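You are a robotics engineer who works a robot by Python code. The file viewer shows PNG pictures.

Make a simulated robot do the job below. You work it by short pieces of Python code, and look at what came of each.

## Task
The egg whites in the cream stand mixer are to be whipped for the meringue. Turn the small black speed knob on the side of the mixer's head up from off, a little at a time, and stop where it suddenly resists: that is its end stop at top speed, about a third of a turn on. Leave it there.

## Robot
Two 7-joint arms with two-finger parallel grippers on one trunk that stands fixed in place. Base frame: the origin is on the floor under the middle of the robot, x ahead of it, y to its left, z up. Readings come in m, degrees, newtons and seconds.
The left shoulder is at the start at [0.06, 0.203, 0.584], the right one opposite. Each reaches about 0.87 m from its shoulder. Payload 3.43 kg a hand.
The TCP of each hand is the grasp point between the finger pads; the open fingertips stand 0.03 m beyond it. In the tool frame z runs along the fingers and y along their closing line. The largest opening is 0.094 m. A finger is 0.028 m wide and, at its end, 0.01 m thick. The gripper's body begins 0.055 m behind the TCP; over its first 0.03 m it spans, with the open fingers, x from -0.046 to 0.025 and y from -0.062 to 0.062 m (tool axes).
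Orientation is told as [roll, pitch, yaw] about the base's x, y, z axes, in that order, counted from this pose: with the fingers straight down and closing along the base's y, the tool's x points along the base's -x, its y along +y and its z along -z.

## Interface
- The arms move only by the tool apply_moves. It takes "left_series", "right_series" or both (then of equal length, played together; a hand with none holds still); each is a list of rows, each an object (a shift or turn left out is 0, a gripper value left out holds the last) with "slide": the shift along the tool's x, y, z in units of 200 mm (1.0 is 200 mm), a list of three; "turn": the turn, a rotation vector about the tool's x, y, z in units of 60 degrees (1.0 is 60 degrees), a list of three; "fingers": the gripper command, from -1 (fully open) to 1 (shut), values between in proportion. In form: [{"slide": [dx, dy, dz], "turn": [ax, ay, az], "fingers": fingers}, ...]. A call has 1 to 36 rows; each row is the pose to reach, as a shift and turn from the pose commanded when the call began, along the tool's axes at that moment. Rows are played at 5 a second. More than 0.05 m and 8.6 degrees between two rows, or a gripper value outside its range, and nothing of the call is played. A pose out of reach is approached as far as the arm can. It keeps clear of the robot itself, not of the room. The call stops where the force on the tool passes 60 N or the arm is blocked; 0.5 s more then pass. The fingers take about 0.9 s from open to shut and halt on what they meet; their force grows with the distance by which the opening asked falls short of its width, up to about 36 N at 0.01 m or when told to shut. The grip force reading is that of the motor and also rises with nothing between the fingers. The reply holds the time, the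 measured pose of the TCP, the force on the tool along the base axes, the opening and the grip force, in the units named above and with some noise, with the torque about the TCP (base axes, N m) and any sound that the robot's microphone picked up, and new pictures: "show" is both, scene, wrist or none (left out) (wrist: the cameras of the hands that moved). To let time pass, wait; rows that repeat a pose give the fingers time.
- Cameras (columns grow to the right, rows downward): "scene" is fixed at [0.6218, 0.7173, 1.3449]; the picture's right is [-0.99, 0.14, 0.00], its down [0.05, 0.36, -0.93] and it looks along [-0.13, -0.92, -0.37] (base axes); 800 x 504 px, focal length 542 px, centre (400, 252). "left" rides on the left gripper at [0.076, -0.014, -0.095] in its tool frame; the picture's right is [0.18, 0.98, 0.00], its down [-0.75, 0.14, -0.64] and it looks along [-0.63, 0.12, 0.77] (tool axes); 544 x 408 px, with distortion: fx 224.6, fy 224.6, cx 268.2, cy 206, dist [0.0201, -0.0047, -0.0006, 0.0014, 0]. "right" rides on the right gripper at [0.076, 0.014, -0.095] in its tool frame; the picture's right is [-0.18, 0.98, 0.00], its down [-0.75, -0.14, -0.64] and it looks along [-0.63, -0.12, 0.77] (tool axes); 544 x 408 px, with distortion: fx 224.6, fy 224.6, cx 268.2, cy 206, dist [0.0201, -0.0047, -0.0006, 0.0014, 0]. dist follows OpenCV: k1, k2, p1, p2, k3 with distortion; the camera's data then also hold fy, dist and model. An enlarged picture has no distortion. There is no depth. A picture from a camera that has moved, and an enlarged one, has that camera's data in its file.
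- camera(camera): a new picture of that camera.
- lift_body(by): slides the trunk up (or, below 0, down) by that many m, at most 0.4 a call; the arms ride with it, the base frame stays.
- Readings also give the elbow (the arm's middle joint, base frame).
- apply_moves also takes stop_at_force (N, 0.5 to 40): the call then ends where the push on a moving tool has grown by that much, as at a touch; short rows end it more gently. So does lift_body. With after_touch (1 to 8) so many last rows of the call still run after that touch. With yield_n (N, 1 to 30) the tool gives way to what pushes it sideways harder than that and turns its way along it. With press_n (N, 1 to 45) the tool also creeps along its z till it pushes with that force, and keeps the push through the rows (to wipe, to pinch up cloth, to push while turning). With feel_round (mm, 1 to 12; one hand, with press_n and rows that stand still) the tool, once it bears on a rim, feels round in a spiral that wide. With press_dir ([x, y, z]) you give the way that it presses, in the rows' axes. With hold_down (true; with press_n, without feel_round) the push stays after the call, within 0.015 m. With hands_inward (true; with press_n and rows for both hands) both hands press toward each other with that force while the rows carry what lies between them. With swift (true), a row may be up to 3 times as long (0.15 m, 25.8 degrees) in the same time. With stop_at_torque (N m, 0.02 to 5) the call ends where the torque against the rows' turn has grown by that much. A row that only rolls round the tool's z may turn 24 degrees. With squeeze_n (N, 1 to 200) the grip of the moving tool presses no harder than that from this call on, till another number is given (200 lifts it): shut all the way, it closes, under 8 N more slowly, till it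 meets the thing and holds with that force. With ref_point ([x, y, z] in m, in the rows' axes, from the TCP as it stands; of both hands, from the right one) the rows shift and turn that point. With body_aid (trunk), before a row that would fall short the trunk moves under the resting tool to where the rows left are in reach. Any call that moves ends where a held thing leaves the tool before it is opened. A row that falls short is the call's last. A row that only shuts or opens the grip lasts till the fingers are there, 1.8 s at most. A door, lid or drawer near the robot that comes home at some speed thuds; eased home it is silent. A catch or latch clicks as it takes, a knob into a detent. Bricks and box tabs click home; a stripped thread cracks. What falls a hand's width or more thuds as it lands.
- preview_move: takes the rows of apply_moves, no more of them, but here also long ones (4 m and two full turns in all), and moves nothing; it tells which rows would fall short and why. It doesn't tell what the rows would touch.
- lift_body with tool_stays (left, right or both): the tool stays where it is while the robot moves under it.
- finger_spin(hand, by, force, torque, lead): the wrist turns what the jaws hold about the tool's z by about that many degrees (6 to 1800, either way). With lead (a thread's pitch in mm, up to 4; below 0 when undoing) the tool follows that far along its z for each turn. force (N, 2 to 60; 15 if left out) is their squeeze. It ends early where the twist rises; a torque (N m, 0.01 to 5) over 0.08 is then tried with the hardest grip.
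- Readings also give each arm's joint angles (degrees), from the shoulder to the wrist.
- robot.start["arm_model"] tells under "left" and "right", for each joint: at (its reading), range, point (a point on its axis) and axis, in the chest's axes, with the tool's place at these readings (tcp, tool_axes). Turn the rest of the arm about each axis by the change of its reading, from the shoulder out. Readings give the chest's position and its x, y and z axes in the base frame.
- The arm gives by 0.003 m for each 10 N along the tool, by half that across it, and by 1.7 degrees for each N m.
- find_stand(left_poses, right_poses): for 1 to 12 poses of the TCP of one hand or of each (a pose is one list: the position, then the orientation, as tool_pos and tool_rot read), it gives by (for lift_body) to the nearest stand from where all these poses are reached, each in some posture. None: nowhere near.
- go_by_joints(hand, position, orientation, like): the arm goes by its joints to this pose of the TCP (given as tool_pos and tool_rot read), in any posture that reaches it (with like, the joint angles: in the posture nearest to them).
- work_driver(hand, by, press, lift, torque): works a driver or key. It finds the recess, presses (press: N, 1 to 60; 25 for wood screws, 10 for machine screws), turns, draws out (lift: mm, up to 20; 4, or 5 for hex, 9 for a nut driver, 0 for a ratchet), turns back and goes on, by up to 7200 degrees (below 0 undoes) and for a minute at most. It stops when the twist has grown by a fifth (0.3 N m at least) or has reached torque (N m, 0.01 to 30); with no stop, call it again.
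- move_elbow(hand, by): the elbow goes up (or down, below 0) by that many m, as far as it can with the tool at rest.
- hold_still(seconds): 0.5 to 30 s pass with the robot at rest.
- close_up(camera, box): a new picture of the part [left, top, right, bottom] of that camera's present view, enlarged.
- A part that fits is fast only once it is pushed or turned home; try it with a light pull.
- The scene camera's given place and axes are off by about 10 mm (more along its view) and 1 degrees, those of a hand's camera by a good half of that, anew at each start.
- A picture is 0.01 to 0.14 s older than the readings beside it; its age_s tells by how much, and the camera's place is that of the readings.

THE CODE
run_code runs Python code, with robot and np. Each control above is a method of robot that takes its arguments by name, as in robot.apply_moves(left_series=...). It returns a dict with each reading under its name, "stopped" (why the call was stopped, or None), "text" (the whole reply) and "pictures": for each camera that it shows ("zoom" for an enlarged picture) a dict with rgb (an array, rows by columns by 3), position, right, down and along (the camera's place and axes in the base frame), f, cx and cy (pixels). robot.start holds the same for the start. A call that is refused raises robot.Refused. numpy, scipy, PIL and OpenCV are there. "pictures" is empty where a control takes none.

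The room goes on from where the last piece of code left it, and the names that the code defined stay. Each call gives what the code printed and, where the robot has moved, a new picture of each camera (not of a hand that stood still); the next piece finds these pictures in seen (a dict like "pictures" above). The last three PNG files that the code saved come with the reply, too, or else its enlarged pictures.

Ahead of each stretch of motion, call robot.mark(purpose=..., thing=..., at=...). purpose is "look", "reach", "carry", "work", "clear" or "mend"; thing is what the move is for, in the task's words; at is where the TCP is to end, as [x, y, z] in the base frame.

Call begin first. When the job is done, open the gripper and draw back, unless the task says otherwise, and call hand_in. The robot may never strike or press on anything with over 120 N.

Request:
begin()

```text
The code runs in /workdir/runs/start0.
clock: 0.0
left_tool_pos: [0.4239, 0.2037, 0.8559]
left_tool_rot: [0.0, 0.1, 0.0]
left_wrist_force: [-0.2, -0.2, 0.3]
left_ft_torque: [0.0, 0.03, 0.01]
left_grip_width: 0.0941
left_finger_force: 0.0
left_joint angles: [-22.7, 11.3, 2.2, 63.0, -20.3, 113.0, 18.1]
left_elbow: [0.1543, 0.2786, 0.9059]
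right_tool_pos: [0.4256, -0.2029, 0.8573]
right_tool_rot: [0.0, 0.0, -0.1]
right_wrist_force: [-0.2, -0.4, 0.0]
right_ft_torque: [-0.03, 0.01, -0.03]
right_grip_width: 0.0941
right_finger_force: 0.0
right_joint angles: [-46.6, 12.6, -29.8, 62.7, -14.0, 111.6, 12.5]
right_elbow: [0.1446, -0.2546, 0.913]
trunk travel left (down, up): [-0.139, 0.111]
chest position: [-0.0001, 0.0001, 0.5826]
chest axes: [[1.0, 0.0, -0.002], [0.0, 1.0, 0.0], [0.002, 0.0, 1.0]]
at 0 s; pictures: scene, right, left
```

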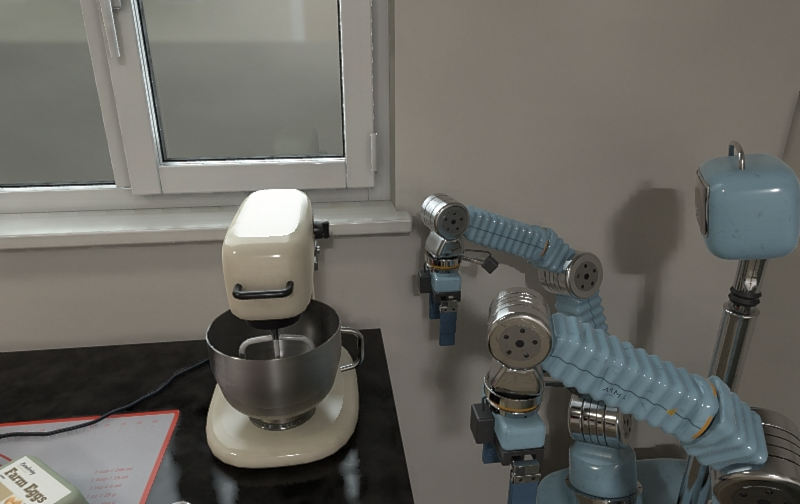

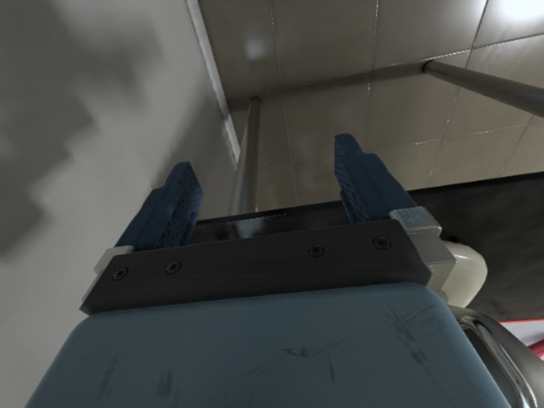

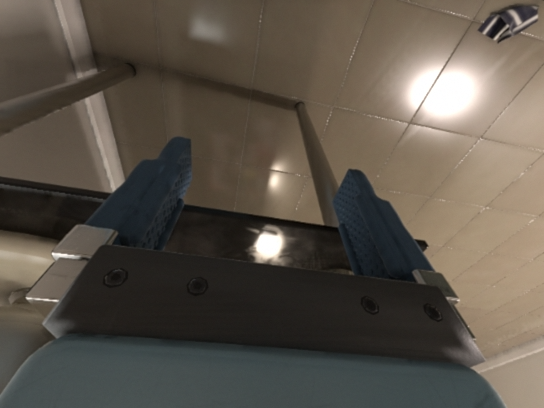

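```python
r=robot.close_up(camera="scene", box=[270,190,370,290])
z=r['pictures']['zoom']
print({k:v for k,v in z.items() if k!='rgb'}, z['rgb'].shape)
from PIL import Image
Image.fromarray(z['rgb']).save('z1.png')
r=robot.close_up(camera="scene", box=[180,170,420,480])
Image.fromarray(r['pictures']['zoom']['rgb']).save('z2.png')
print(robot.start.keys())
print(robot.start['arm_model'])
for c in robot.start['pictures']:
    print(c,{k:v for k,v in robot.start['pictures'][c].items() if k!='rgb'})
```

```text
{'position': array([0.6218, 0.7173, 1.3449]), 'right': array([-0.9903,  0.1387,  0.    ]), 'down': array([ 0.0509,  0.3633, -0.9303]), 'along': array([-0.1291, -0.9213, -0.3669]), 'f': 2731.1, 'cx': 803.2, 'cy': 312.5, 'age_s': 0.023} (504, 800, 3)
dict_keys(['stopped', 'text', 'clock', 'left_tool_pos', 'left_tool_rot', 'left_wrist_force', 'left_ft_torque', 'left_grip_width', 'left_finger_force', 'left_joint angles', 'left_elbow', 'right_tool_pos', 'right_tool_rot', 'right_wrist_force', 'right_ft_torque', 'right_grip_width', 'right_finger_force', 'right_joint angles', 'right_elbow', 'trunk travel left (down, up)', 'chest position', 'chest axes', 'pictures', 'arm_model'])
{'left': {'at': [-22.68, 11.32, 2.23, 62.99, -20.26, 113.05, 18.09], 'range': [[-129.0, 129.0], [-84.0, 118.0], [-147.0, 147.0], [2.0, 147.0], [-164.0, 164.0], [-115.0, 115.0], [-172.0, 172.0]], 'point': [[0.0592, 0.1473, -0.1509], [0.0589, 0.2028, 0.0012], [0.0773, 0.2301, 0.0987], [0.1528, 0.2771, 0.3249], [0.2325, 0.2643, 0.3963], [0.4207, 0.2028, 0.4812], [0.4209, 0.2028, 0.4112]], 'axis': [[-0.0018, 0.3429, 0.9394], [0.3862, 0.8668, -0.3156], [-0.1792, -0.2651, -0.9474], [0.4211, 0.8496, -0.3174], [-0.8736, 0.2857, -0.394], [0.3105, 0.9506, 0.0009], [-0.0029, 0.0, 1.0]], 'slides': [False, False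, False, False, False, False, False], 'tcp': [0.4213, 0.2028, 0.2762], 'tool_axes': [[-1.0, 0.0, -0.0029], [0.0, 1.0, 0.0], [0.0029, 0.0, -1.0]]}, 'right': {'at': [-46.55, 12.6, -29.78, 62.71, -13.97, 111.64, 12.46], 'range': [[-129.0, 129.0], [-84.0, 118.0], [-147.0, 147.0], [2.0, 147.0], [-164.0, 164.0], [-115.0, 115.0], [-172.0, 172.0]], 'point': [[0.0592, -0.1473, -0.1509], [0.0589, -0.2028, 0.0012], [0.0741, -0.222, 0.1012], [0.1441, -0.2549, 0.3315], [0.225, -0.246, 0.4022], [0.4202, -0.2027, 0.4824], [0.4205, -0.2028, 0.4124]], 'axis': [[0.0018, 0.3429, -0.9394], [-0.7265, 0.646, 0.2344], [0.1481, -0.1859, 0.9714], [-0.2972, 0.9284, 0.223], [0.9062, 0.2007, 0.3722], [-0.2158, 0.9764, -0.0011], [0.0039, -0.0002, -1.0]], 'slides': [False, False, False, False, False, False, False], 'tcp': [0.421, -0.2028, 0.2774], 'tool_axes': [[-1.0, -0.0001, -0.0039], [-0.0001, 1.0, -0.0002], [0.0039, -0.0002, -1.0]]}}
scene {'position': array([0.6218, 0.7173, 1.3449]), 'right': array([-0.9903,  0.1387,  0.    ]), 'down': array([ 0.0509,  0.3633, -0.9303]), 'along': array([-0.1291, -0.9213, -0.3669]), 'f': 541.9, 'cx': 400.0, 'cy': 252.0, 'age_s': 0.023}
right {'position': array([ 0.348 , -0.1881,  0.9524]), 'right': array([ 0.1841,  0.9829, -0.    ]), 'down': array([ 0.7544, -0.1412,  0.641 ]), 'along': array([ 0.63  , -0.1181, -0.7675]), 'f': 224.6, 'cx': 268.2, 'cy': 206.0, 'fy': 224.6, 'dist': array([ 0.0201, -0.0047, -0.0006,  0.0014,  0.    ]), 'model': 'radial', 'age_s': 0.048}
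left {'position': array([0.3485, 0.1873, 0.9511]), 'right': array([-1.836e-01,  9.830e-01, -6.000e-04]), 'down': array([0.7534, 0.1411, 0.6422]), 'along': array([ 0.6314,  0.1174, -0.7665]), 'f': 224.6, 'cx': 268.2, 'cy': 206.0, 'fy': 224.6, 'dist': array([ 0.0201, -0.0047, -0.0006,  0.0014,  0.    ]), 'model': 'radial', 'age_s': 0.02}
at 0 s; pictures: z1.png, z2.png
```

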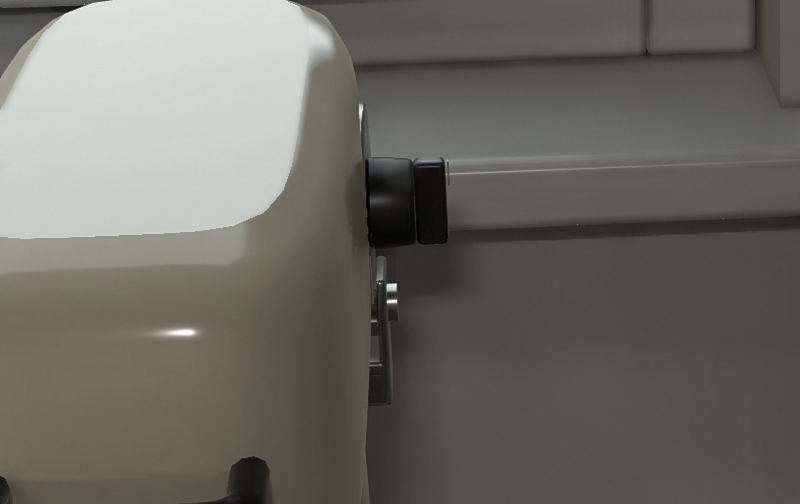

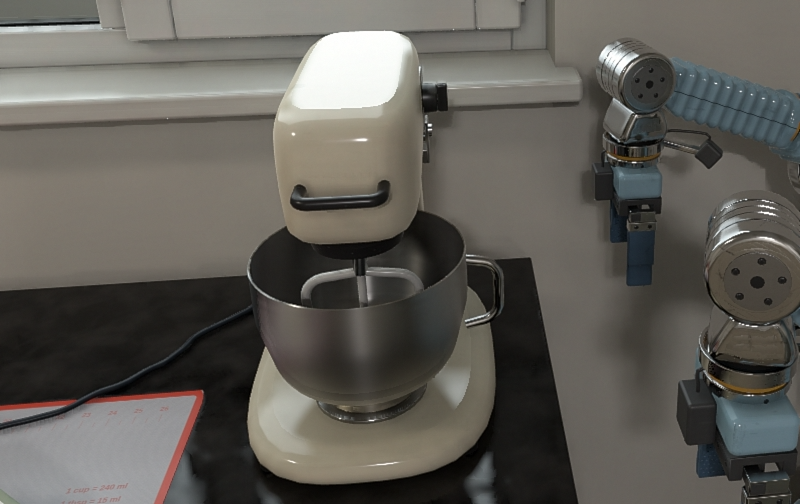

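```python
r=robot.close_up(camera="scene", box=[300,205,345,275])
Z3=r['pictures']['zoom']; Image.fromarray(Z3['rgb']).save('z1.png')
r=robot.close_up(camera="right", box=[380,180,544,408])
ZR=r['pictures']['zoom']; Image.fromarray(ZR['rgb']).save('z2.png')
r=robot.close_up(camera="left", box=[0,160,200,408])
ZL=r['pictures']['zoom']; Image.fromarray(ZL['rgb']).save('z3.png')
for z in (Z3,ZR,ZL): print({k:v for k,v in z.items() if k!='rgb'}, z['rgb'].shape)
```

```text
{'position': array([0.6218, 0.7173, 1.3449]), 'right': array([-0.9903,  0.1387,  0.    ]), 'down': array([ 0.0509,  0.3633, -0.9303]), 'along': array([-0.1291, -0.9213, -0.3669]), 'f': 3901.6, 'cx': 958.0, 'cy': 338.4, 'age_s': 0.023} (504, 800, 3)
{'position': array([ 0.348 , -0.1881,  0.9524]), 'right': array([ 0.1841,  0.9829, -0.    ]), 'down': array([ 0.7544, -0.1412,  0.641 ]), 'along': array([ 0.63  , -0.1181, -0.7675]), 'f': 409.3, 'cx': 52.3, 'cy': 46.9, 'age_s': 0.048} (410, 544, 3)
{'position': array([0.3485, 0.1873, 0.9511]), 'right': array([-1.836e-01,  9.830e-01, -6.000e-04]), 'down': array([0.7534, 0.1411, 0.6422]), 'along': array([ 0.6314,  0.1174, -0.7665]), 'f': 374.6, 'cx': 449.9, 'cy': 76.4, 'age_s': 0.02} (410, 544, 3)
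at 0 s; pictures: z1.png, z2.png, z3.png
```

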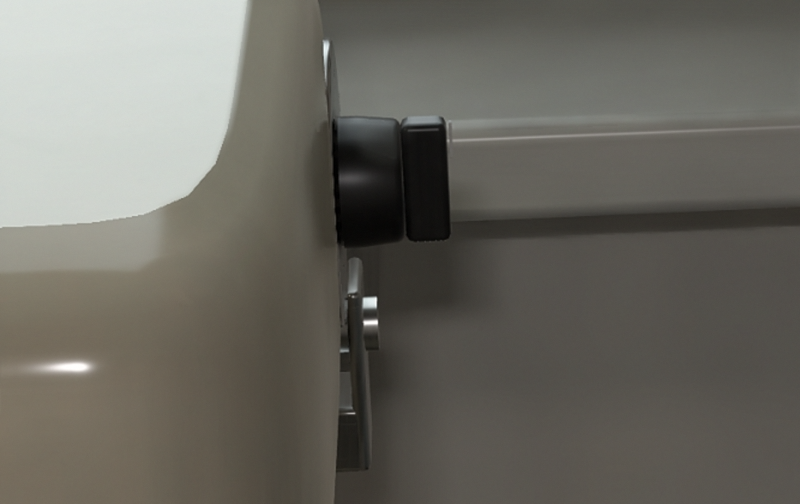

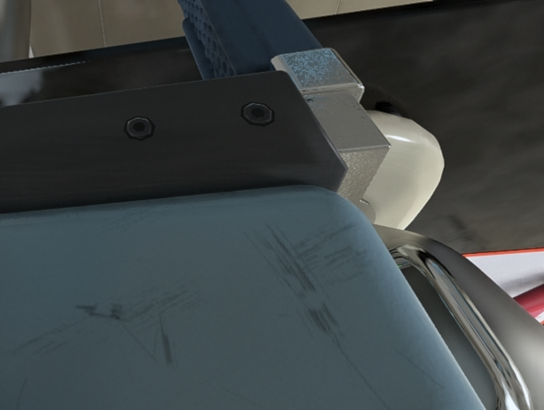

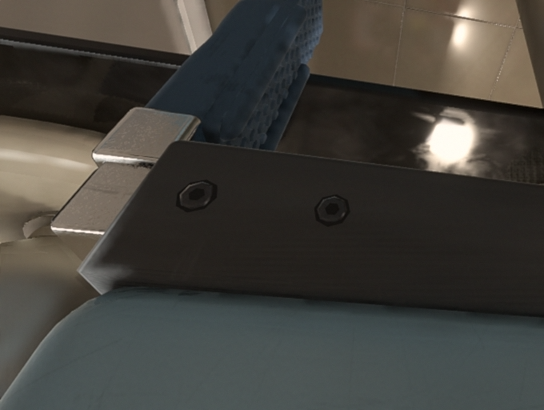

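```python
import cv2
from scipy.spatial.transform import Rotation as Rot
def ray(p,u,v):
    if 'dist' in p:
        K=np.array([[p['f'],0,p['cx']],[0,p['fy'],p['cy']],[0,0,1]])
        x,y=cv2.undistortPoints(np.array([[[u,v]]],float),K,np.array(p['dist']))[0,0]
    else: x,y=(u-p['cx'])/p['f'],(v-p['cy'])/p['f']
    d=np.array(p['along'])+x*np.array(p['right'])+y*np.array(p['down'])
    return np.array(p['position']),d/np.linalg.norm(d)
def proj(p,P):
    d=np.array(P)-p['position']; c=np.array([d@p['right'],d@p['down'],d@p['along']])
    if 'dist' in p:
        K=np.array([[p['f'],0,p['cx']],[0,p['fy'],p['cy']],[0,0,1]])
        return cv2.projectPoints(c[None],np.zeros(3),np.zeros(3),K,np.array(p['dist']))[0].ravel()
    return np.array([p['cx']+p['f']*c[0]/c[2],p['cy']+p['f']*c[1]/c[2]])
def hit(r,ax,val):
    o,d=r; return o+d*(val-o[ax])/d[ax]
def tri(rs):
    A=sum(np.eye(3)-np.outer(d,d) for o,d in rs); b=sum((np.eye(3)-np.outer(d,d))@o for o,d in rs)
    P=np.linalg.solve(A,b); return P,[np.linalg.norm(np.cross(P-o,d)) for o,d in rs]
np.set_printoptions(precision=4,suppress=True)
S=robot.start['pictures']
for z in (0.7,0.72,0.75,0.78,0.8):
    print(z,[hit(ray(S['scene'],*q),2,z) for q in [(380,329),(413,503)]],[hit(ray(S['left'],*q),2,z) for q in [(0,178),(425,241)]],[hit(ray(S['right'],*q),2,z) for q in [(200,222),(543,173)]])
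for y in (0,-0.03,-0.06,-0.1,-0.15): print(hit(ray(Z3,450,178),1,y),hit(ray(Z3,338,181),1,y))
for z in (0.72,0.75,0.78):
    print(z,hit(ray(S['scene'],283,467),2,z+0.005),hit(ray(S['scene'],282,412),2,z+0.045))
print(proj(S['scene'],robot.start['right_tool_pos']),proj(S['scene'],robot.start['left_tool_pos']))
```

```text
0.7 [array([ 0.5116, -0.4131,  0.7   ]), array([0.5173, 0.1113, 0.7   ])] [array([ 0.5733, -0.1272,  0.7   ]), array([0.5821, 0.4948, 0.7   ])] [array([ 0.5675, -0.3372,  0.7   ]), array([0.5661, 0.128 , 0.7   ])]
0.72 [array([ 0.515, -0.378,  0.72 ]), array([0.5205, 0.1301, 0.72  ])] [array([ 0.5554, -0.1022,  0.72  ]), array([0.5635, 0.4703, 0.72  ])] [array([ 0.5501, -0.3254,  0.72  ]), array([0.5488, 0.103 , 0.72  ])]
0.75 [array([ 0.5201, -0.3254,  0.75  ]), array([0.5254, 0.1583, 0.75  ])] [array([ 0.5286, -0.0646,  0.75  ]), array([0.5356, 0.4335, 0.75  ])] [array([ 0.524 , -0.3077,  0.75  ]), array([0.5229, 0.0654, 0.75  ])]
0.78 [array([ 0.5252, -0.2728,  0.78  ]), array([0.5303, 0.1865, 0.78  ])] [array([ 0.5017, -0.027 ,  0.78  ]), array([0.5077, 0.3968, 0.78  ])] [array([ 0.498, -0.29 ,  0.78 ]), array([0.4969, 0.0278, 0.78  ])]
0.8 [array([ 0.5287, -0.2378,  0.8   ]), array([0.5335, 0.2053, 0.8   ])] [array([ 0.4838, -0.002 ,  0.8   ]), array([0.4891, 0.3723, 0.8   ])] [array([ 0.4806, -0.2781,  0.8   ]), array([0.4797, 0.0028, 0.8   ])]
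[0.6201 0.     1.0979] [0.6414 0.     1.0983]
[ 0.62   -0.03    1.0875] [ 0.6422 -0.03    1.088 ]
[ 0.62   -0.06    1.0772] [ 0.6431 -0.06    1.0777]
[ 0.6199 -0.1     1.0634] [ 0.6442 -0.1     1.0639]
[ 0.6198 -0.15    1.0462] [ 0.6455 -0.15    1.0467]
0.72 [0.7102 0.0375 0.725 ] [ 0.7136 -0.0458  0.765 ]
0.75 [0.7059 0.0704 0.755 ] [ 0.7089 -0.0063  0.795 ]
0.78 [0.7016 0.1033 0.785 ] [0.7041 0.0332 0.825 ]
[434.3398 308.3112] [499.6823 458.3683]
at 0 s; pictures: none, as the robot has not moved
```

```python
R0=np.diag([-1.,1,-1])
def Rof(rpy): return Rot.from_euler('xyz',rpy,degrees=True).as_matrix()@R0
def rpyof(R): return Rot.from_matrix(R@R0.T).as_euler('xyz',degrees=True)
def rows_to(p0,Ra,p1,Rb,n,f0=None,f1=None,ease=True):
    rv=Rot.from_matrix(Ra.T@Rb).as_rotvec(degrees=True); d=Ra.T@(np.array(p1)-p0); out=[]
    for i in range(1,n+1):
        t=i/n; s=(0.5*t+0.5*(3*t*t-2*t**3)) if ease else t
        row={'slide':list(d*s/0.2),'turn':list(rv*s/60)}
        if f1 is not None: row['fingers']=f0+(f1-f0)*t
        out.append(row)
    return out
pc=np.array(robot.start['right_tool_pos']); Rc=Rof(robot.start['right_tool_rot'])
RH=Rof([0,-90,0]); print(RH)
rows=rows_to(pc,Rc,[0.51,-0.10,1.075],RH,15,-1,0)
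print(robot.preview_move(right_series=rows)['text'])
ext=rows+rows_to(pc,Rc,[0.61,-0.10,1.075],RH,1)
for sgn in (1,-1):
    e=ext+[rows_to(pc,Rc,[0.61,-0.10,1.075],RH@Rot.from_euler('z',sgn*a,degrees=True).as_matrix(),1)[0] for a in (20,40,60,80,100,120,140)]
    print(sgn,robot.preview_move(right_series=e)['text'])
r=robot.close_up(camera="scene", box=[400,260,490,360])
ZG=r['pictures']['zoom']; im=ZG['rgb'].copy()
for sx in (-.014,.014):
  for sy in (-.057,-.047,.047,.057):
    q=proj(ZG,pc+Rc@[sx,sy,0.03]); print(sx,sy,q); cv2.circle(im,tuple(int(round(x)) for x in q),2,(255,0,0),-1)
Image.fromarray(im).save('z1.png')
```

```text
[[-0.  0.  1.]
 [ 0.  1.  0.]
 [-1.  0. -0.]]
every row is in reach
1 every row is in reach
-1 every row is in reach
-0.014 -0.057 [283.5225 247.1372]
-0.014 -0.047 [287.8297 258.5205]
-0.014 0.047 [332.1292 375.5974]
-0.014 0.057 [337.2896 389.2358]
0.014 -0.057 [350.9633 242.7786]
0.014 -0.047 [355.8175 254.089 ]
0.014 0.047 [405.7276 370.381 ]
0.014 0.057 [411.5399 383.9238]
at 0 s; pictures: scene, z1.png
```

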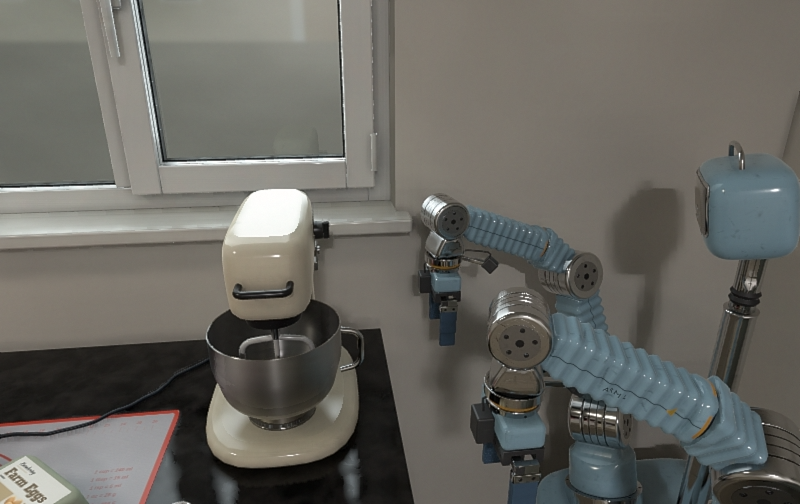

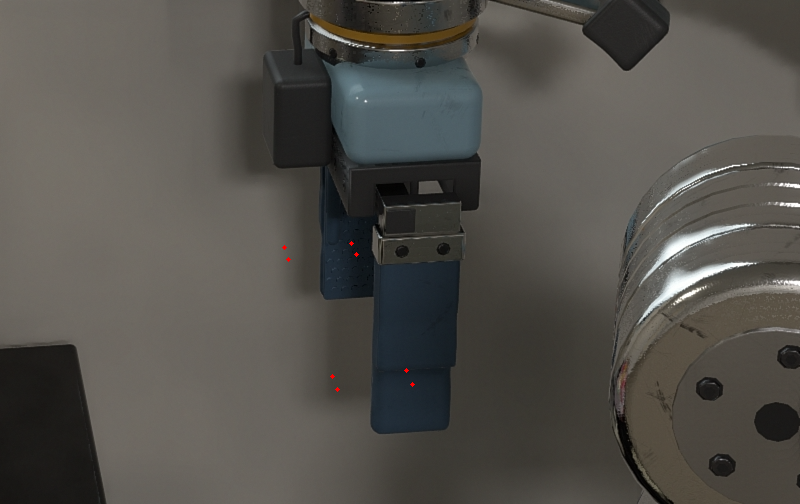

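```python
tgt=np.array([0.52,-0.09,1.08])
robot.mark(purpose="reach",thing="speed knob",at=list(tgt))
rows=rows_to(pc,Rc,tgt,RH,15,-1,0.0)
r=robot.apply_moves(right_series=rows,show="both")
print(r['text']); pc=tgt.copy(); Rc=RH.copy(); r1=r
```

```text
clock: 4.2
left_tool_pos: [0.4238, 0.204, 0.8554]
left_tool_rot: [0.0, 0.1, 0.0]
left_wrist_force: [0.7, -1.5, -0.1]
left_ft_torque: [0.03, 0.03, -0.03]
left_grip_width: 0.0941
left_finger_force: 0.1
left_joint angles: [-22.6, 11.3, 2.2, 63.1, -20.2, 113.0, 18.1]
left_elbow: [0.1543, 0.2786, 0.9059]
right_tool_pos: [0.5162, -0.0911, 1.0819]
right_tool_rot: [24.9, -89.7, -25.0]
right_wrist_force: [-0.2, 0.7, -0.4]
right_ft_torque: [0.0, 0.03, 0.03]
right_grip_width: 0.0469
right_finger_force: 0.0
right_joint angles: [-65.6, 5.5, -19.9, 74.4, -78.3, 47.2, 55.8]
right_elbow: [0.0986, -0.2648, 0.9168]
right joints allow a turn about the tool's z of: [110.0, -220.0]
trunk travel left (down, up): [-0.139, 0.111]
chest position: [-0.0002, 0.0002, 0.5826]
chest axes: [[1.0, 0.0, -0.0017], [0.0, 1.0, -0.0002], [0.0017, 0.0002, 1.0]]
at 4 s; pictures: scene, right
```

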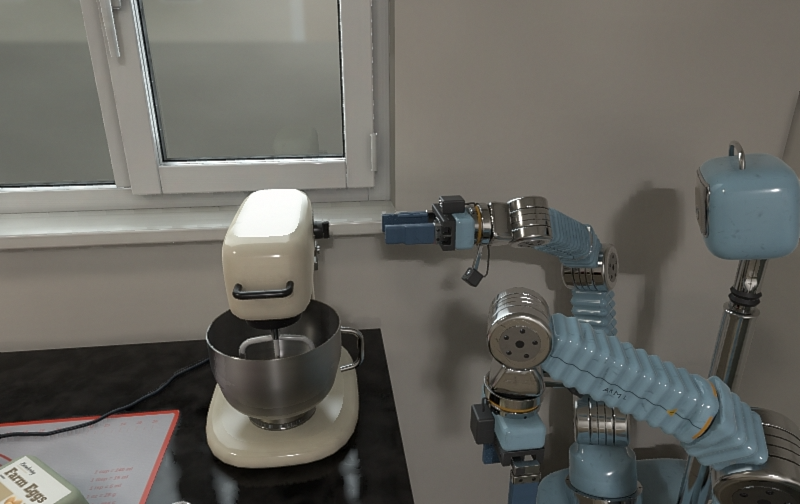

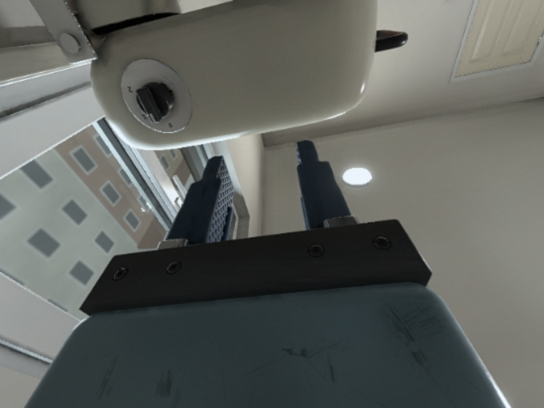

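```python
W1=robot.close_up(camera="right", box=[105,50,205,140])['pictures']['zoom']
Image.fromarray(W1['rgb']).resize((1088,820),Image.LANCZOS).save('z1.png')
print({k:v for k,v in W1.items() if k!='rgb'}, W1['rgb'].shape)
S1=robot.close_up(camera="scene", box=[300,190,450,285])['pictures']['zoom']
Image.fromarray(S1['rgb']).save('z2.png')
print({k:v for k,v in S1.items() if k!='rgb'})
W1b=robot.close_up(camera="right", box=[0,0,420,260])['pictures']['zoom']
Image.fromarray(W1b['rgb']).resize((1088,820),Image.LANCZOS).rotate(180).save('z3.png')
```

```text
{'position': array([ 0.4218, -0.0749,  1.005 ]), 'right': array([0.0031, 0.9828, 0.1846]), 'down': array([-0.6392, -0.1401,  0.7561]), 'along': array([ 0.769 , -0.1203,  0.6278]), 'f': 1032.6, 'cx': 788.5, 'cy': 710.1, 'age_s': 0.044} (410, 544, 3)
{'position': array([0.6218, 0.7173, 1.3449]), 'right': array([-0.9903,  0.1387,  0.    ]), 'down': array([ 0.0509,  0.3633, -0.9303]), 'along': array([-0.1291, -0.9213, -0.3669]), 'f': 2874.8, 'cx': 532.6, 'cy': 328.9, 'age_s': 0.052}
at 4 s; pictures: z1.png, z2.png, z3.png
```

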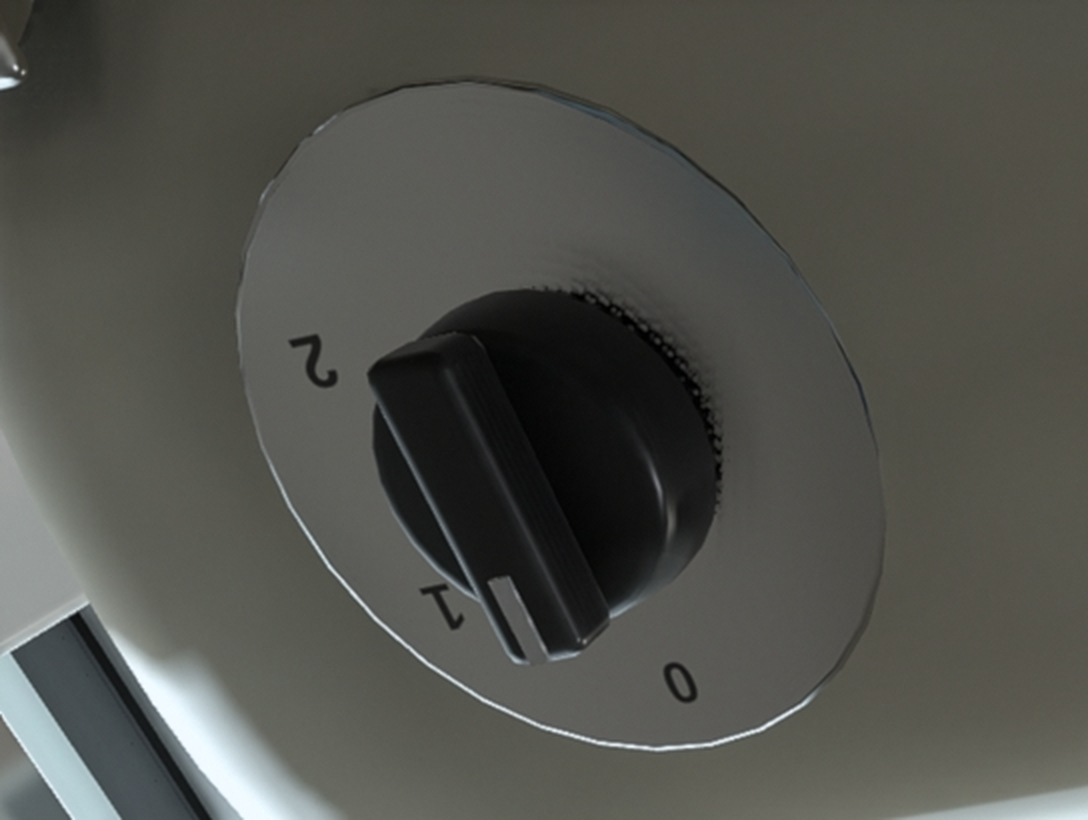

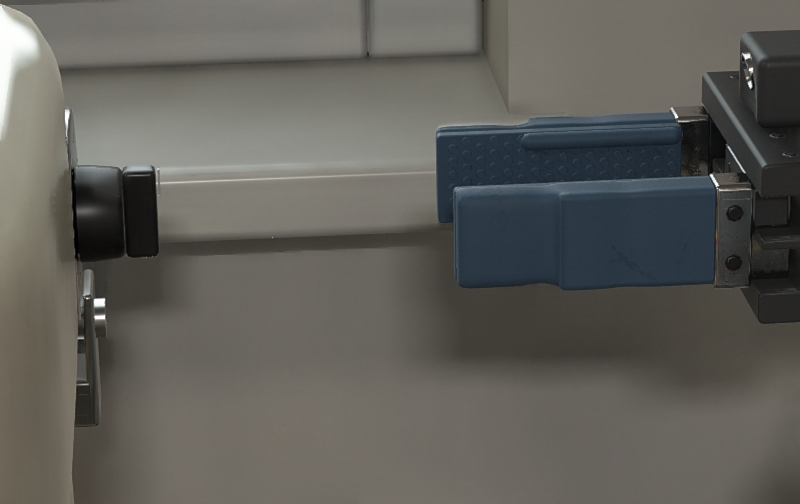

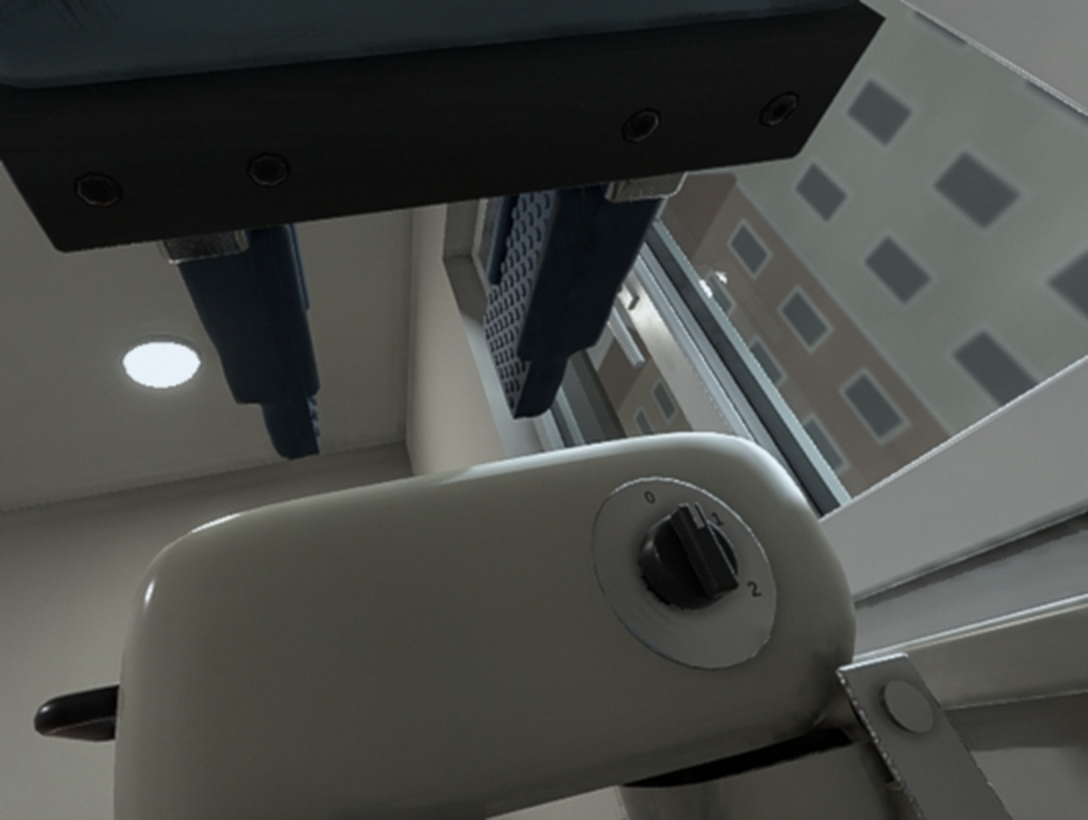

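```python
p1=np.array(r1['right_tool_pos']); Rm1=Rof(r1['right_tool_rot']); w=r1['right_grip_width']/2
print(Rm1)
for sx in (-.014,.014):
  for sy in (-w-.01,-w,w,w+.01):
    P=p1+Rm1@[sx,sy,0.03]; print(sx,round(sy,4),proj(S1,P),proj(r1['pictures']['right'],P))
WF=robot.close_up(camera="right", box=[190,125,340,225])['pictures']['zoom']
im=cv2.resize(WF['rgb'],None,fx=2,fy=2,interpolation=cv2.INTER_CUBIC)
for sx in (-.014,.014):
  for sy in (-w-.01,-w,w,w+.01):
    q=proj(WF,p1+Rm1@[sx,sy,0.03])*2; cv2.circle(im,tuple(int(round(x)) for x in q),2,(255,0,0),-1); print(sx,round(sy,4),q)
Image.fromarray(im).save('z1.png')
print(WF['f'])
```

```text
[[-0.0047  0.0018  1.    ]
 [ 0.0022  1.     -0.0017]
 [-1.      0.0022 -0.0047]]
-0.014 -0.0335 [395.1764  73.5853] [223.2305 200.345 ]
-0.014 -0.0234 [398.2537  82.8435] [236.928  198.3155]
-0.014 0.0234 [413.6049 129.0288] [304.0248 188.3372]
-0.014 0.0335 [417.0888 139.5104] [319.0188 186.0991]
0.014 -0.0335 [397.2159 160.9944] [209.3883 165.9456]
0.014 -0.0234 [400.2787 171.0631] [224.7263 163.3791]
0.014 0.0234 [415.5467 221.2544] [300.2373 150.598 ]
0.014 0.0335 [419.0091 232.6366] [317.2109 147.6921]
-0.014 -0.0335 [240.9586 592.9509]
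-0.014 -0.0234 [340.4813 578.1721]
-0.014 0.0234 [827.7995 505.8068]
-0.014 0.0335 [936.3172 489.6922]
0.014 -0.0335 [140.744  343.4021]
0.014 -0.0234 [252.0224 324.6525]
0.014 0.0234 [799.9327 232.3336]
0.014 0.0335 [922.6327 211.6595]
816.2
at 4 s; pictures: z1.png
```

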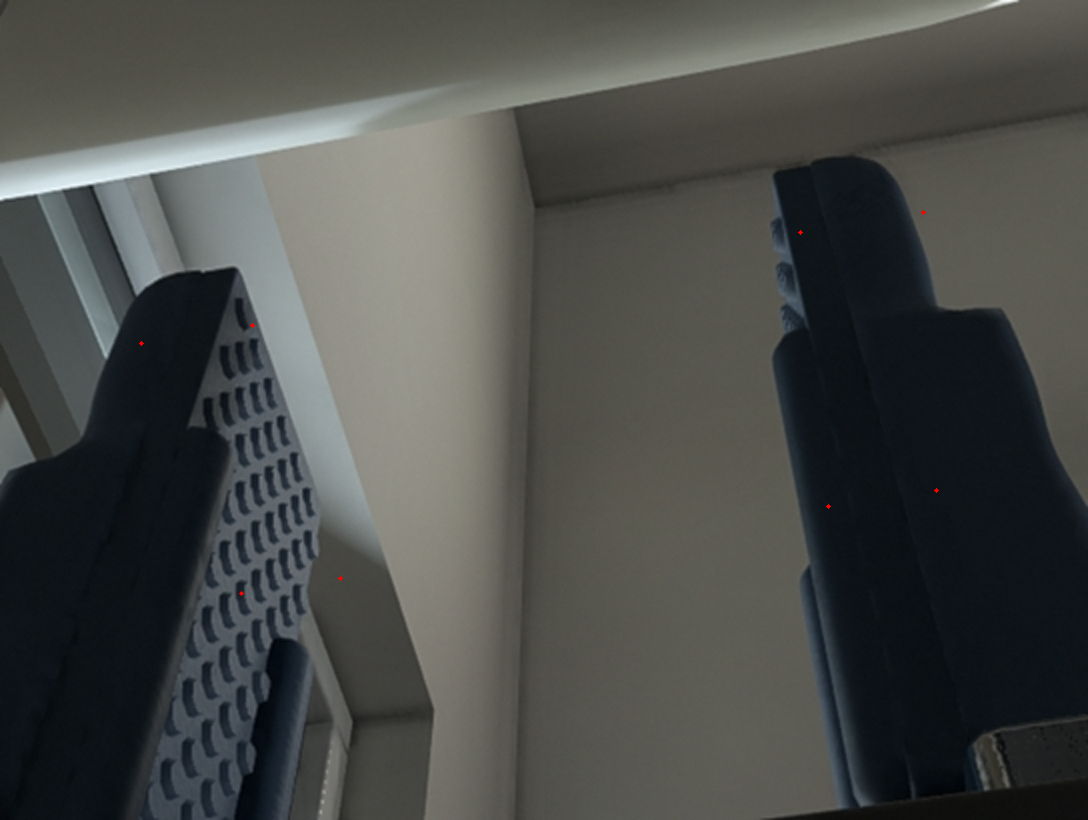

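```python
from scipy.optimize import least_squares
def adj(p,x):
    B=np.array([p['right'],p['down'],p['along']]).T
    B2=B@Rot.from_rotvec(np.radians(x[3:6])).as_matrix()
    q={k:v for k,v in p.items()}; q['position']=np.array(p['position'])+B@x[:3]/1000
    q['right'],q['down'],q['along']=B2.T
    return q
p0=np.array(robot.start['right_tool_pos']); Rm0=Rof(robot.start['right_tool_rot'])
def T1(*a): return p1+Rm1@np.array(a)
def T0(*a): return p0+Rm0@np.array(a)
known=[('w',WF,T1(.014,-w,.03),(237/2,267/2),3),('w',WF,T1(.014,w,.03),(774/2,170/2),3),('w',WF,T1(-.014,-w,.03),(320/2,520/2),4),
 ('s',S1,T1(-.014,-w,.03),(438,135),3),('s',S1,T1(.014,-w,.03),(440,223),3),('s',S1,T1(-.014,w,.03),(453,185),3),('s',S1,T1(.014,w+.01,.03),(458,289),3),
 ('s',ZG,T0(-.014,.057,.03),(372,434),4),('s',ZG,T0(.014,.057,.03),(449,430),4),('s',ZG,T0(-.014,-.047,.03),(324,299),4)]
feat={'mk_in':[('w',W1,(498/2,578/2),2),('s',S1,(159.5,193),2)],
      'mk_out':[('w',W1,(538/2,661/2),2),('s',S1,(159,170),2)],
      'cen':[('w',W1,(477/2,515/2),3),('s',S1,(158,212),3)]}
def solve(known,feat):
    names=list(feat)
    def res(x):
        c={'w':x[:6],'s':x[6:12]}
        e=list(x[:3]/4)+list(x[3:6]/0.5)+list(x[6:9]/np.array([8,8,14]))+list(x[9:12]/0.8)
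        for k,p,P,uv,s in known: e+=list((proj(adj(p,c[k]),P)-uv)/s)
        for i,n in enumerate(names):
            for k,p,uv,s in feat[n]: e+=list((proj(adj(p,c[k]),x[12+3*i:15+3*i])-uv)/s)
        return e
    o=least_squares(res,np.r_[np.zeros(12),np.tile([0.63,-0.18,1.05],len(names))],x_scale='jac')
    sd=np.sqrt(np.diag(np.linalg.inv(o.jac.T@o.jac)))
    print('cost',o.cost,'w',o.x[:6],'s',o.x[6:12])
    for i,n in enumerate(names): print(n,o.x[12+3*i:15+3*i],sd[12+3*i:15+3*i])
    return o.x
X=solve(known,feat)
Wc=adj(W1,X[:6]); Sc=adj(S1,X[6:12])
yk=X[19]
for q in [(75,167),(77,260),(122,168),(124,256),(157,167),(158,256),(68,108)]: print(q,hit(ray(Sc,*q),1,yk))
rim=[(470,78),(400,84),(322,124),(268,190),(238,310),(258,440),(330,567),(430,665),(545,727),(660,749),(765,729),(840,665),(884,530),(862,390),(795,268),(680,152),(570,96)]
def fitdial(cam,rim,xk,sc=2):
    def res(x):
        n=np.array([1,x[2],x[3]]); n=n/np.linalg.norm(n); c=np.array([xk,x[0],x[1]]); e=[]
        for u,v in rim:
            o,d=ray(cam,u/sc,v/sc); P=o+d*((c-o)@n)/(d@n); e.append((np.linalg.norm(P-c)-x[4])*1000)
        return e
    o=least_squares(res,[-0.18,1.05,0,0,0.03]); return o.x,np.std(o.fun)
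print(fitdial(Wc,rim,0.66))
```

```text
cost 3.4963104618337275 w [ 1.6477  4.9849 -1.6562 -0.1881  0.0694  0.0359] s [ -2.1161 -10.5246  -2.2026   0.353   -0.6368   0.0235]
mk_in [ 0.6313 -0.1937  1.0553] [0.0013 0.0015 0.0009]
mk_out [ 0.6309 -0.1937  1.0635] [0.0013 0.0015 0.0009]
cen [ 0.632  -0.1929  1.0493] [0.0014 0.0016 0.001 ]
(75, 167) [ 0.6581 -0.1929  1.0659]
(77, 260) [ 0.6594 -0.1929  1.0336]
(122, 168) [ 0.6429 -0.1929  1.0649]
(124, 256) [ 0.6439 -0.1929  1.0343]
(157, 167) [ 0.6315 -0.1929  1.0647]
(158, 256) [ 0.6328 -0.1929  1.0337]
(68, 108) [ 0.6591 -0.1929  1.0861]
(array([-0.1948,  1.05  ,  0.0144,  0.0137,  0.0341]), np.float64(0.13782720826148778))
at 4 s; pictures: none, as the robot has not moved
```

```python
Rr=adj(S['right'],X[:6]); Ss=adj(S['scene'],X[6:12])
print('skirting',[hit(ray(Rr,*q),2,0) for q in [(198,0),(226,100),(240,150)]])
print('counter rear',[hit(ray(Ss,*q),2,0.75) for q in [(380,329),(0,352)]])
for y in (-0.3,-0.35,-0.4,-0.45,-0.5): print('sill corner',hit(ray(Ss,411,222),1,y), proj(adj(r1['pictures']['right'],X[:6]),hit(ray(Ss,200,222),1,y)))
# bar's face on the plane x=0.632
for q in [(368,375),(440,352),(515,662),(580,650),(404,363),(548,657)]: print(q,hit(ray(Wc,q[0]/2,q[1]/2),0,0.632))
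for n,q in [('0',(680,683)),('1',(443,607)),('2',(315,362))]:
    P=hit(ray(Wc,q[0]/2,q[1]/2),0,0.66); print(n,P,np.degrees(np.arctan2(-(P[1]+0.1948),P[2]-1.05)))
tgt=np.array([0.58,-0.194,1.05])
rows=rows_to(p1,Rm1,tgt,RH,9,0,0.36)
print(robot.preview_move(right_series=rows)['text'])
```

```text
skirting [array([ 0.2774, -0.3956, -0.    ]), array([ 0.5707, -0.3977,  0.    ]), array([ 0.7876, -0.3994,  0.    ])]
counter rear [array([ 0.5321, -0.3632,  0.75  ]), array([ 1.3353, -0.3747,  0.75  ])]
sill corner [ 0.4714 -0.3     1.0219] [145.4574  70.7942]
sill corner [ 0.4639 -0.35    1.0055] [117.7077  65.3063]
sill corner [ 0.4564 -0.4     0.989 ] [90.6244 59.9412]
sill corner [ 0.4489 -0.45    0.9726] [64.2124 54.7173]
sill corner [ 0.4414 -0.5     0.9562] [38.4927 49.6559]
(368, 375) [ 0.632  -0.1966  1.0358]
(440, 352) [ 0.632  -0.1888  1.0352]
(515, 662) [ 0.632  -0.1967  1.0635]
(580, 650) [ 0.632  -0.1894  1.0636]
(404, 363) [ 0.632  -0.1926  1.0355]
(548, 657) [ 0.632  -0.1931  1.0637]
0 [ 0.66   -0.1948  1.0766] 0.017587757614690475
1 [ 0.66   -0.2177  1.0634] 59.621949509697046
2 [ 0.66   -0.2175  1.0372] 119.43371931105412
every row is in reach
at 4 s; pictures: scene
```

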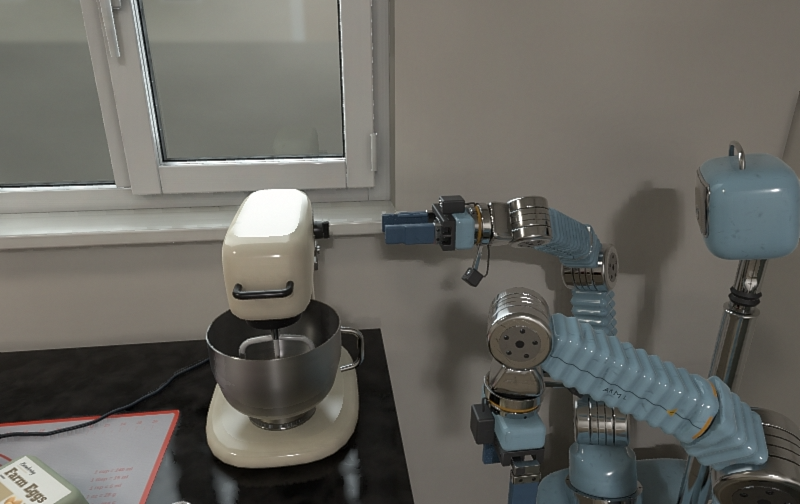

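```python
tgt=np.array([0.58,-0.193,1.0497])
robot.mark(purpose="reach",thing="speed knob",at=list(tgt))
r=robot.apply_moves(right_series=rows_to(p1,Rm1,tgt,RH,9,0,0.40),show="both"); r2=r
print(r['text'])
p2=np.array(r['right_tool_pos']); Rm2=Rof(r['right_tool_rot']); w2=r['right_grip_width']/2
print(Rm2)
W2=robot.close_up(camera="right", box=[195,85,330,205])['pictures']['zoom']
Image.fromarray(W2['rgb']).resize((1088,820),Image.LANCZOS).save('z1.png')
S2=robot.close_up(camera="scene", box=[295,195,405,265])['pictures']['zoom']
Image.fromarray(S2['rgb']).save('z2.png')
for i in range(3): print(proj(adj(W2,X[:6]),X[12+3*i:15+3*i])*2)
```

```text
clock: 7.0
left_tool_pos: [0.4238, 0.2038, 0.8554]
left_tool_rot: [0.0, 0.1, 0.0]
left_wrist_force: [0.2, -0.2, 0.2]
left_ft_torque: [-0.03, 0.02, 0.01]
left_grip_width: 0.0941
left_finger_force: 0.0
left_joint angles: [-22.6, 11.3, 2.2, 63.1, -20.2, 113.0, 18.1]
left_elbow: [0.1543, 0.2786, 0.9059]
right_tool_pos: [0.5819, -0.1922, 1.048]
right_tool_rot: [-134.1, -89.8, 134.3]
right_wrist_force: [0.6, 0.0, -0.9]
right_ft_torque: [0.02, -0.01, 0.02]
right_grip_width: 0.028
right_finger_force: 0.0
right_joint angles: [-53.3, 3.1, -26.7, 76.8, -69.0, 28.5, 47.7]
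right_elbow: [0.1029, -0.2926, 0.9154]
right joints allow a turn about the tool's z of: [120.0, -220.0]
trunk travel left (down, up): [-0.139, 0.111]
chest position: [-0.0001, 0.0001, 0.5826]
chest axes: [[1.0, 0.0, -0.0019], [0.0, 1.0, 0.0], [0.0019, 0.0, 1.0]]
[[ 0.0024 -0.0035  1.    ]
 [-0.0025  1.      0.0035]
 [-1.     -0.0025  0.0024]]
[561.0603 521.9207]
[575.6222 588.5935]
[557.5529 468.235 ]
at 7 s; pictures: scene, right, z1.png, z2.png
```

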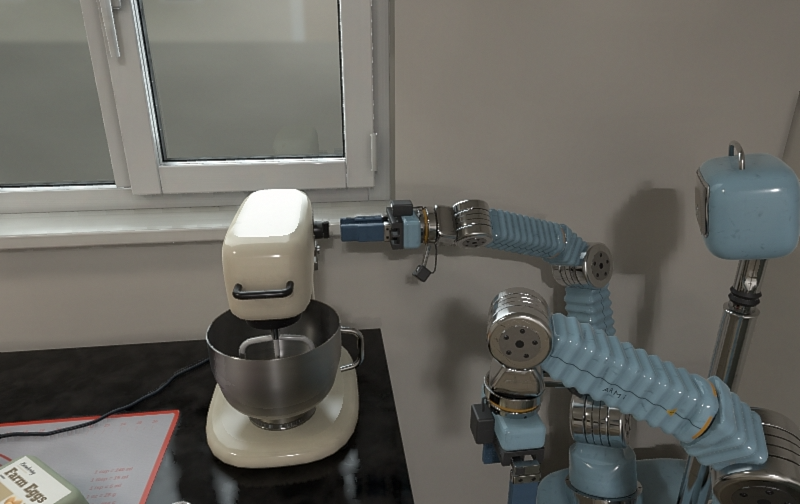

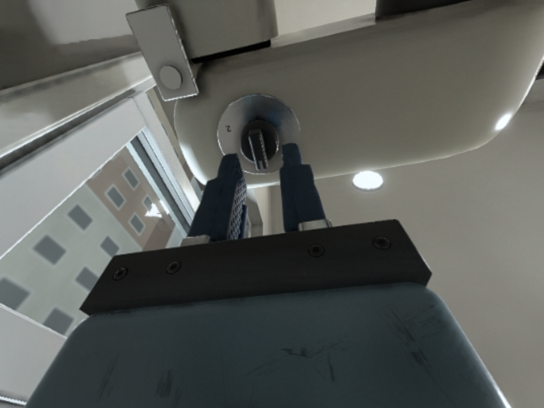

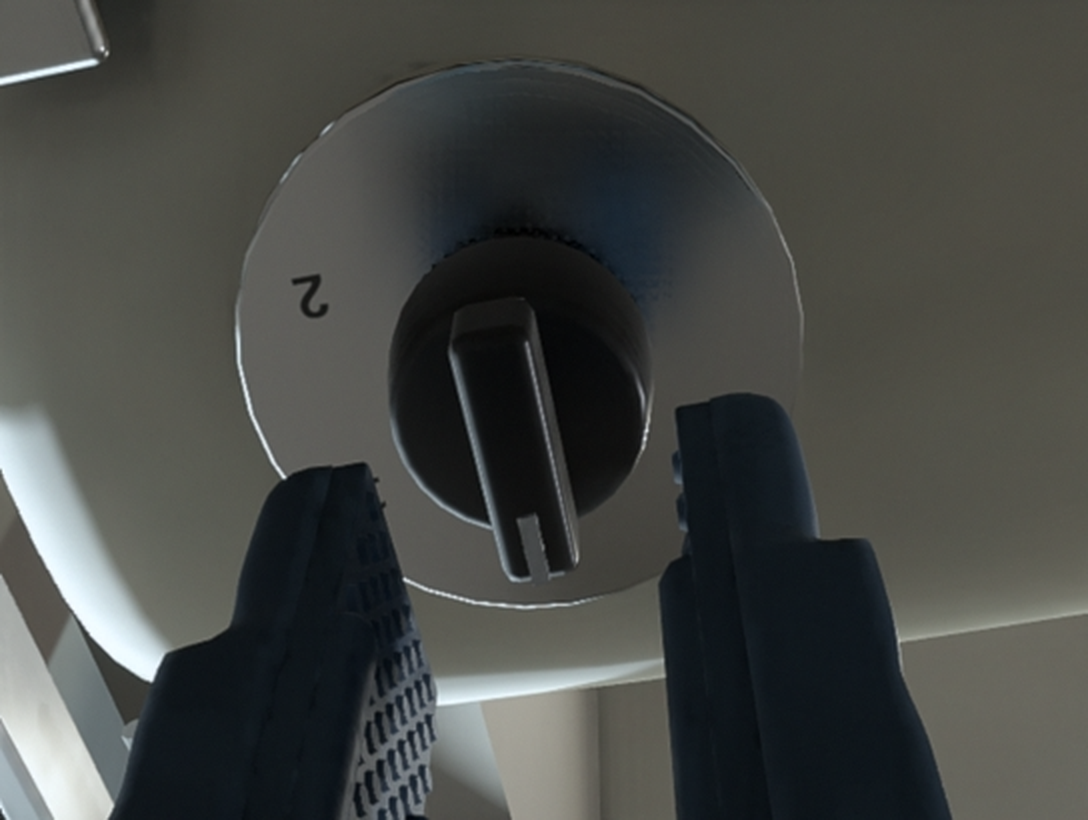

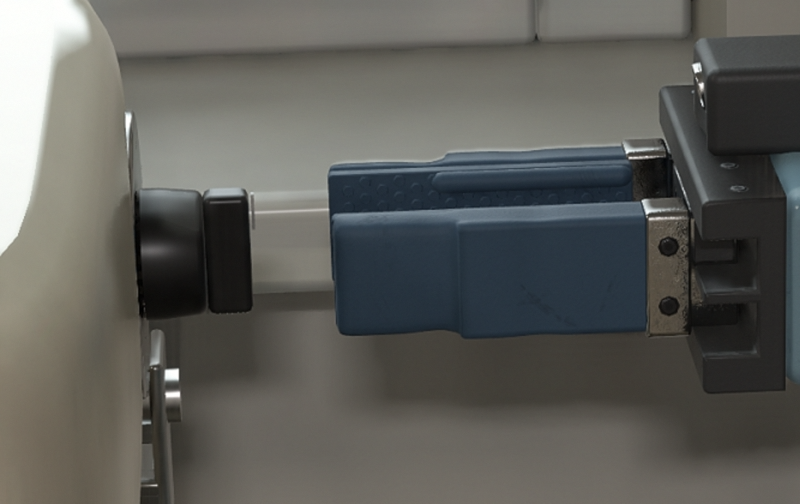

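```python
def T2(*a): return p2+Rm2@np.array(a)
known2=known+[('w',W2,T2(.014,-w2,.03),(367/2,462/2),2),('w',W2,T2(.014,w2,.03),(676/2,406/2),2),
 ('s',S2,T2(-.014,-w2,.03),(329,175),3),('s',S2,T2(-.014,w2,.03),(332,214),3),('s',S2,T2(.014,w2+.01,.03),(337,337),3)]
feat2={k:list(v) for k,v in feat.items()}
feat2['mk_in']+=[('w',W2,(527/2,516/2),1.5),('s',S2,(253,227),2)]
feat2['mk_out']+=[('w',W2,(541/2,582/2),1.5),('s',S2,(252,195),2)]
del feat2['cen']
feat2['two']=[('w',W1,(315/2,362/2),1.5),('w',W2,(311/2,297/2),1.5)]
feat2['barlow']=[('w',W1,(404/2,363/2),2),('w',W2,(489/2,343/2),2)]
feat2['corner']=[('w',W1,(20/2,77/2),2),('w',W2,(103/2,56/2),2)]
X2=solve(known2,feat2)
rim2=[(520,58),(420,73),(330,123),(270,200),(238,300),(243,390),(275,462),(420,590),(480,604),(540,607),(600,597),(803,330),(795,265),(768,205),(715,140),(650,92),(590,68)]
def fit2(X):
    def res(x):
        n=np.array([1,x[3],x[4]]); n=n/np.linalg.norm(n); c=x[:3]; e=[]
        for cam,rr in ((adj(W1,X[:6]),rim),(adj(W2,X[:6]),rim2)):
            for u,v in rr:
                o,d=ray(cam,u/2,v/2); P=o+d*((c-o)@n)/(d@n); e.append((np.linalg.norm(P-c)-x[5])*1000)
        return e
    o=least_squares(res,[0.66,-0.19,1.05,0,0,0.03]); return o.x,np.std(o.fun)
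print(fit2(X2)); print(fitdial(adj(W2,X2[:6]),rim2,0.66),fitdial(adj(W1,X2[:6]),rim,0.66))
Sc=adj(S2,X2[6:12]); Wc=adj(W2,X2[:6])
for q in [(137,189),(141,319),(203,189),(207,313),(249,187),(252,313)]: print(q,hit(ray(Sc,*q),1,-0.196))
for q in [(448,350),(530,338),(507,580),(566,572),(527,516),(541,582)]: print(q,hit(ray(Wc,q[0]/2,q[1]/2),0,0.633))
AM=robot.start['arm_model']['right']
def fk(q):
    T=np.eye(4); el=None
    for i in range(7):
        a=np.array(AM['axis'][i]); a/=np.linalg.norm(a); pt=np.array(AM['point'][i])
        if i==3: el=T[:3,:3]@pt+T[:3,3]
        R=Rot.from_rotvec(a*np.radians(q[i]-AM['at'][i])).as_matrix(); M=np.eye(4); M[:3,:3]=R; M[:3,3]=pt-R@pt; T=T@M
    c=np.array([0,0,0.5826])
    return T[:3,:3]@AM['tcp']+T[:3,3]+c,T[:3,:3]@np.array(AM['tool_axes']).T,el+c
q2=np.array(r2['right_joint angles']); print(fk(q2))
for ey in (-0.31,-0.29,-0.27,-0.25,-0.23,-0.2):
    def res(q):
        p,R,e=fk(q); return np.r_[(p-[0.612,-0.196,1.05])*1000,Rot.from_matrix(R.T@RH).as_rotvec(degrees=True),(e[1]-ey)*1000,(q-q2)*0.001]
    o=least_squares(res,q2); print(ey,o.x.round(1),fk(o.x)[2])
```

```text
cost 22.047353804209333 w [ 5.3938  5.0783 -4.8053 -0.0843 -0.9556 -0.5332] s [ -1.5274 -14.0078   1.3843   0.1227  -0.6751  -0.1599]
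mk_in [ 0.6312 -0.1967  1.0532] [0.0005 0.0004 0.0004]
mk_out [ 0.631  -0.1967  1.0616] [0.0005 0.0004 0.0004]
two [ 0.657  -0.2196  1.0343] [0.0015 0.0006 0.0006]
barlow [ 0.633  -0.1965  1.0336] [0.0014 0.0006 0.0005]
corner [ 0.6555 -0.233   1.0052] [0.0021 0.0009 0.0005]
(array([ 0.6592, -0.1975,  1.0477, -0.0261, -0.0015,  0.0343]), np.float64(0.2613296317136232))
(array([-0.1976,  1.048 , -0.0285,  0.01  ,  0.0342]), np.float64(0.13983196811651447)) (array([-0.198 ,  1.0478, -0.005 ,  0.0082,  0.0348]), np.float64(0.14048763884399507))
(137, 189) [ 0.6583 -0.196   1.0643]
(141, 319) [ 0.6593 -0.196   1.031 ]
(203, 189) [ 0.6425 -0.196   1.0636]
(207, 313) [ 0.6433 -0.196   1.0318]
(249, 187) [ 0.6315 -0.196   1.0636]
(252, 313) [ 0.6324 -0.196   1.0313]
(448, 350) [ 0.633  -0.201   1.0339]
(530, 338) [ 0.633  -0.1924  1.0342]
(507, 580) [ 0.633  -0.2009  1.0616]
(566, 572) [ 0.633  -0.1941  1.0617]
(527, 516) [ 0.633 -0.197  1.054]
(541, 582) [ 0.633  -0.1972  1.0625]
(array([ 0.5782, -0.1916,  1.0515]), array([[ 0.0046, -0.0024,  1.    ],
       [-0.0028,  1.    ,  0.0024],
       [-1.    , -0.0028,  0.0046]]), array([ 0.1019, -0.2905,  0.9148]))
-0.31 [ 12.4  10.8  47.3  70.3 -79.7  34.7  48. ] [ 0.1503 -0.31    0.8988]
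-0.29 [-15.    8.1  12.5  70.3 -69.9  29.4  45.2] [ 0.1371 -0.29    0.9084]
-0.27 [-46.8   8.7 -25.8  70.3 -59.   24.9  40.5] [ 0.1276 -0.27    0.9152]
-0.25 [-66.1  11.4 -51.4  70.3 -46.2  21.2  33.4] [ 0.1208 -0.25    0.92  ]
-0.23 [-75.4  15.  -66.6  70.3 -30.6  18.5  23.1] [ 0.1164 -0.23    0.9229]
-0.2 [-80.9  20.7 -80.9  70.3  -2.2  16.6   2.5] [ 0.1138 -0.2     0.9245]
at 7 s; pictures: none, as the robot has not moved
```

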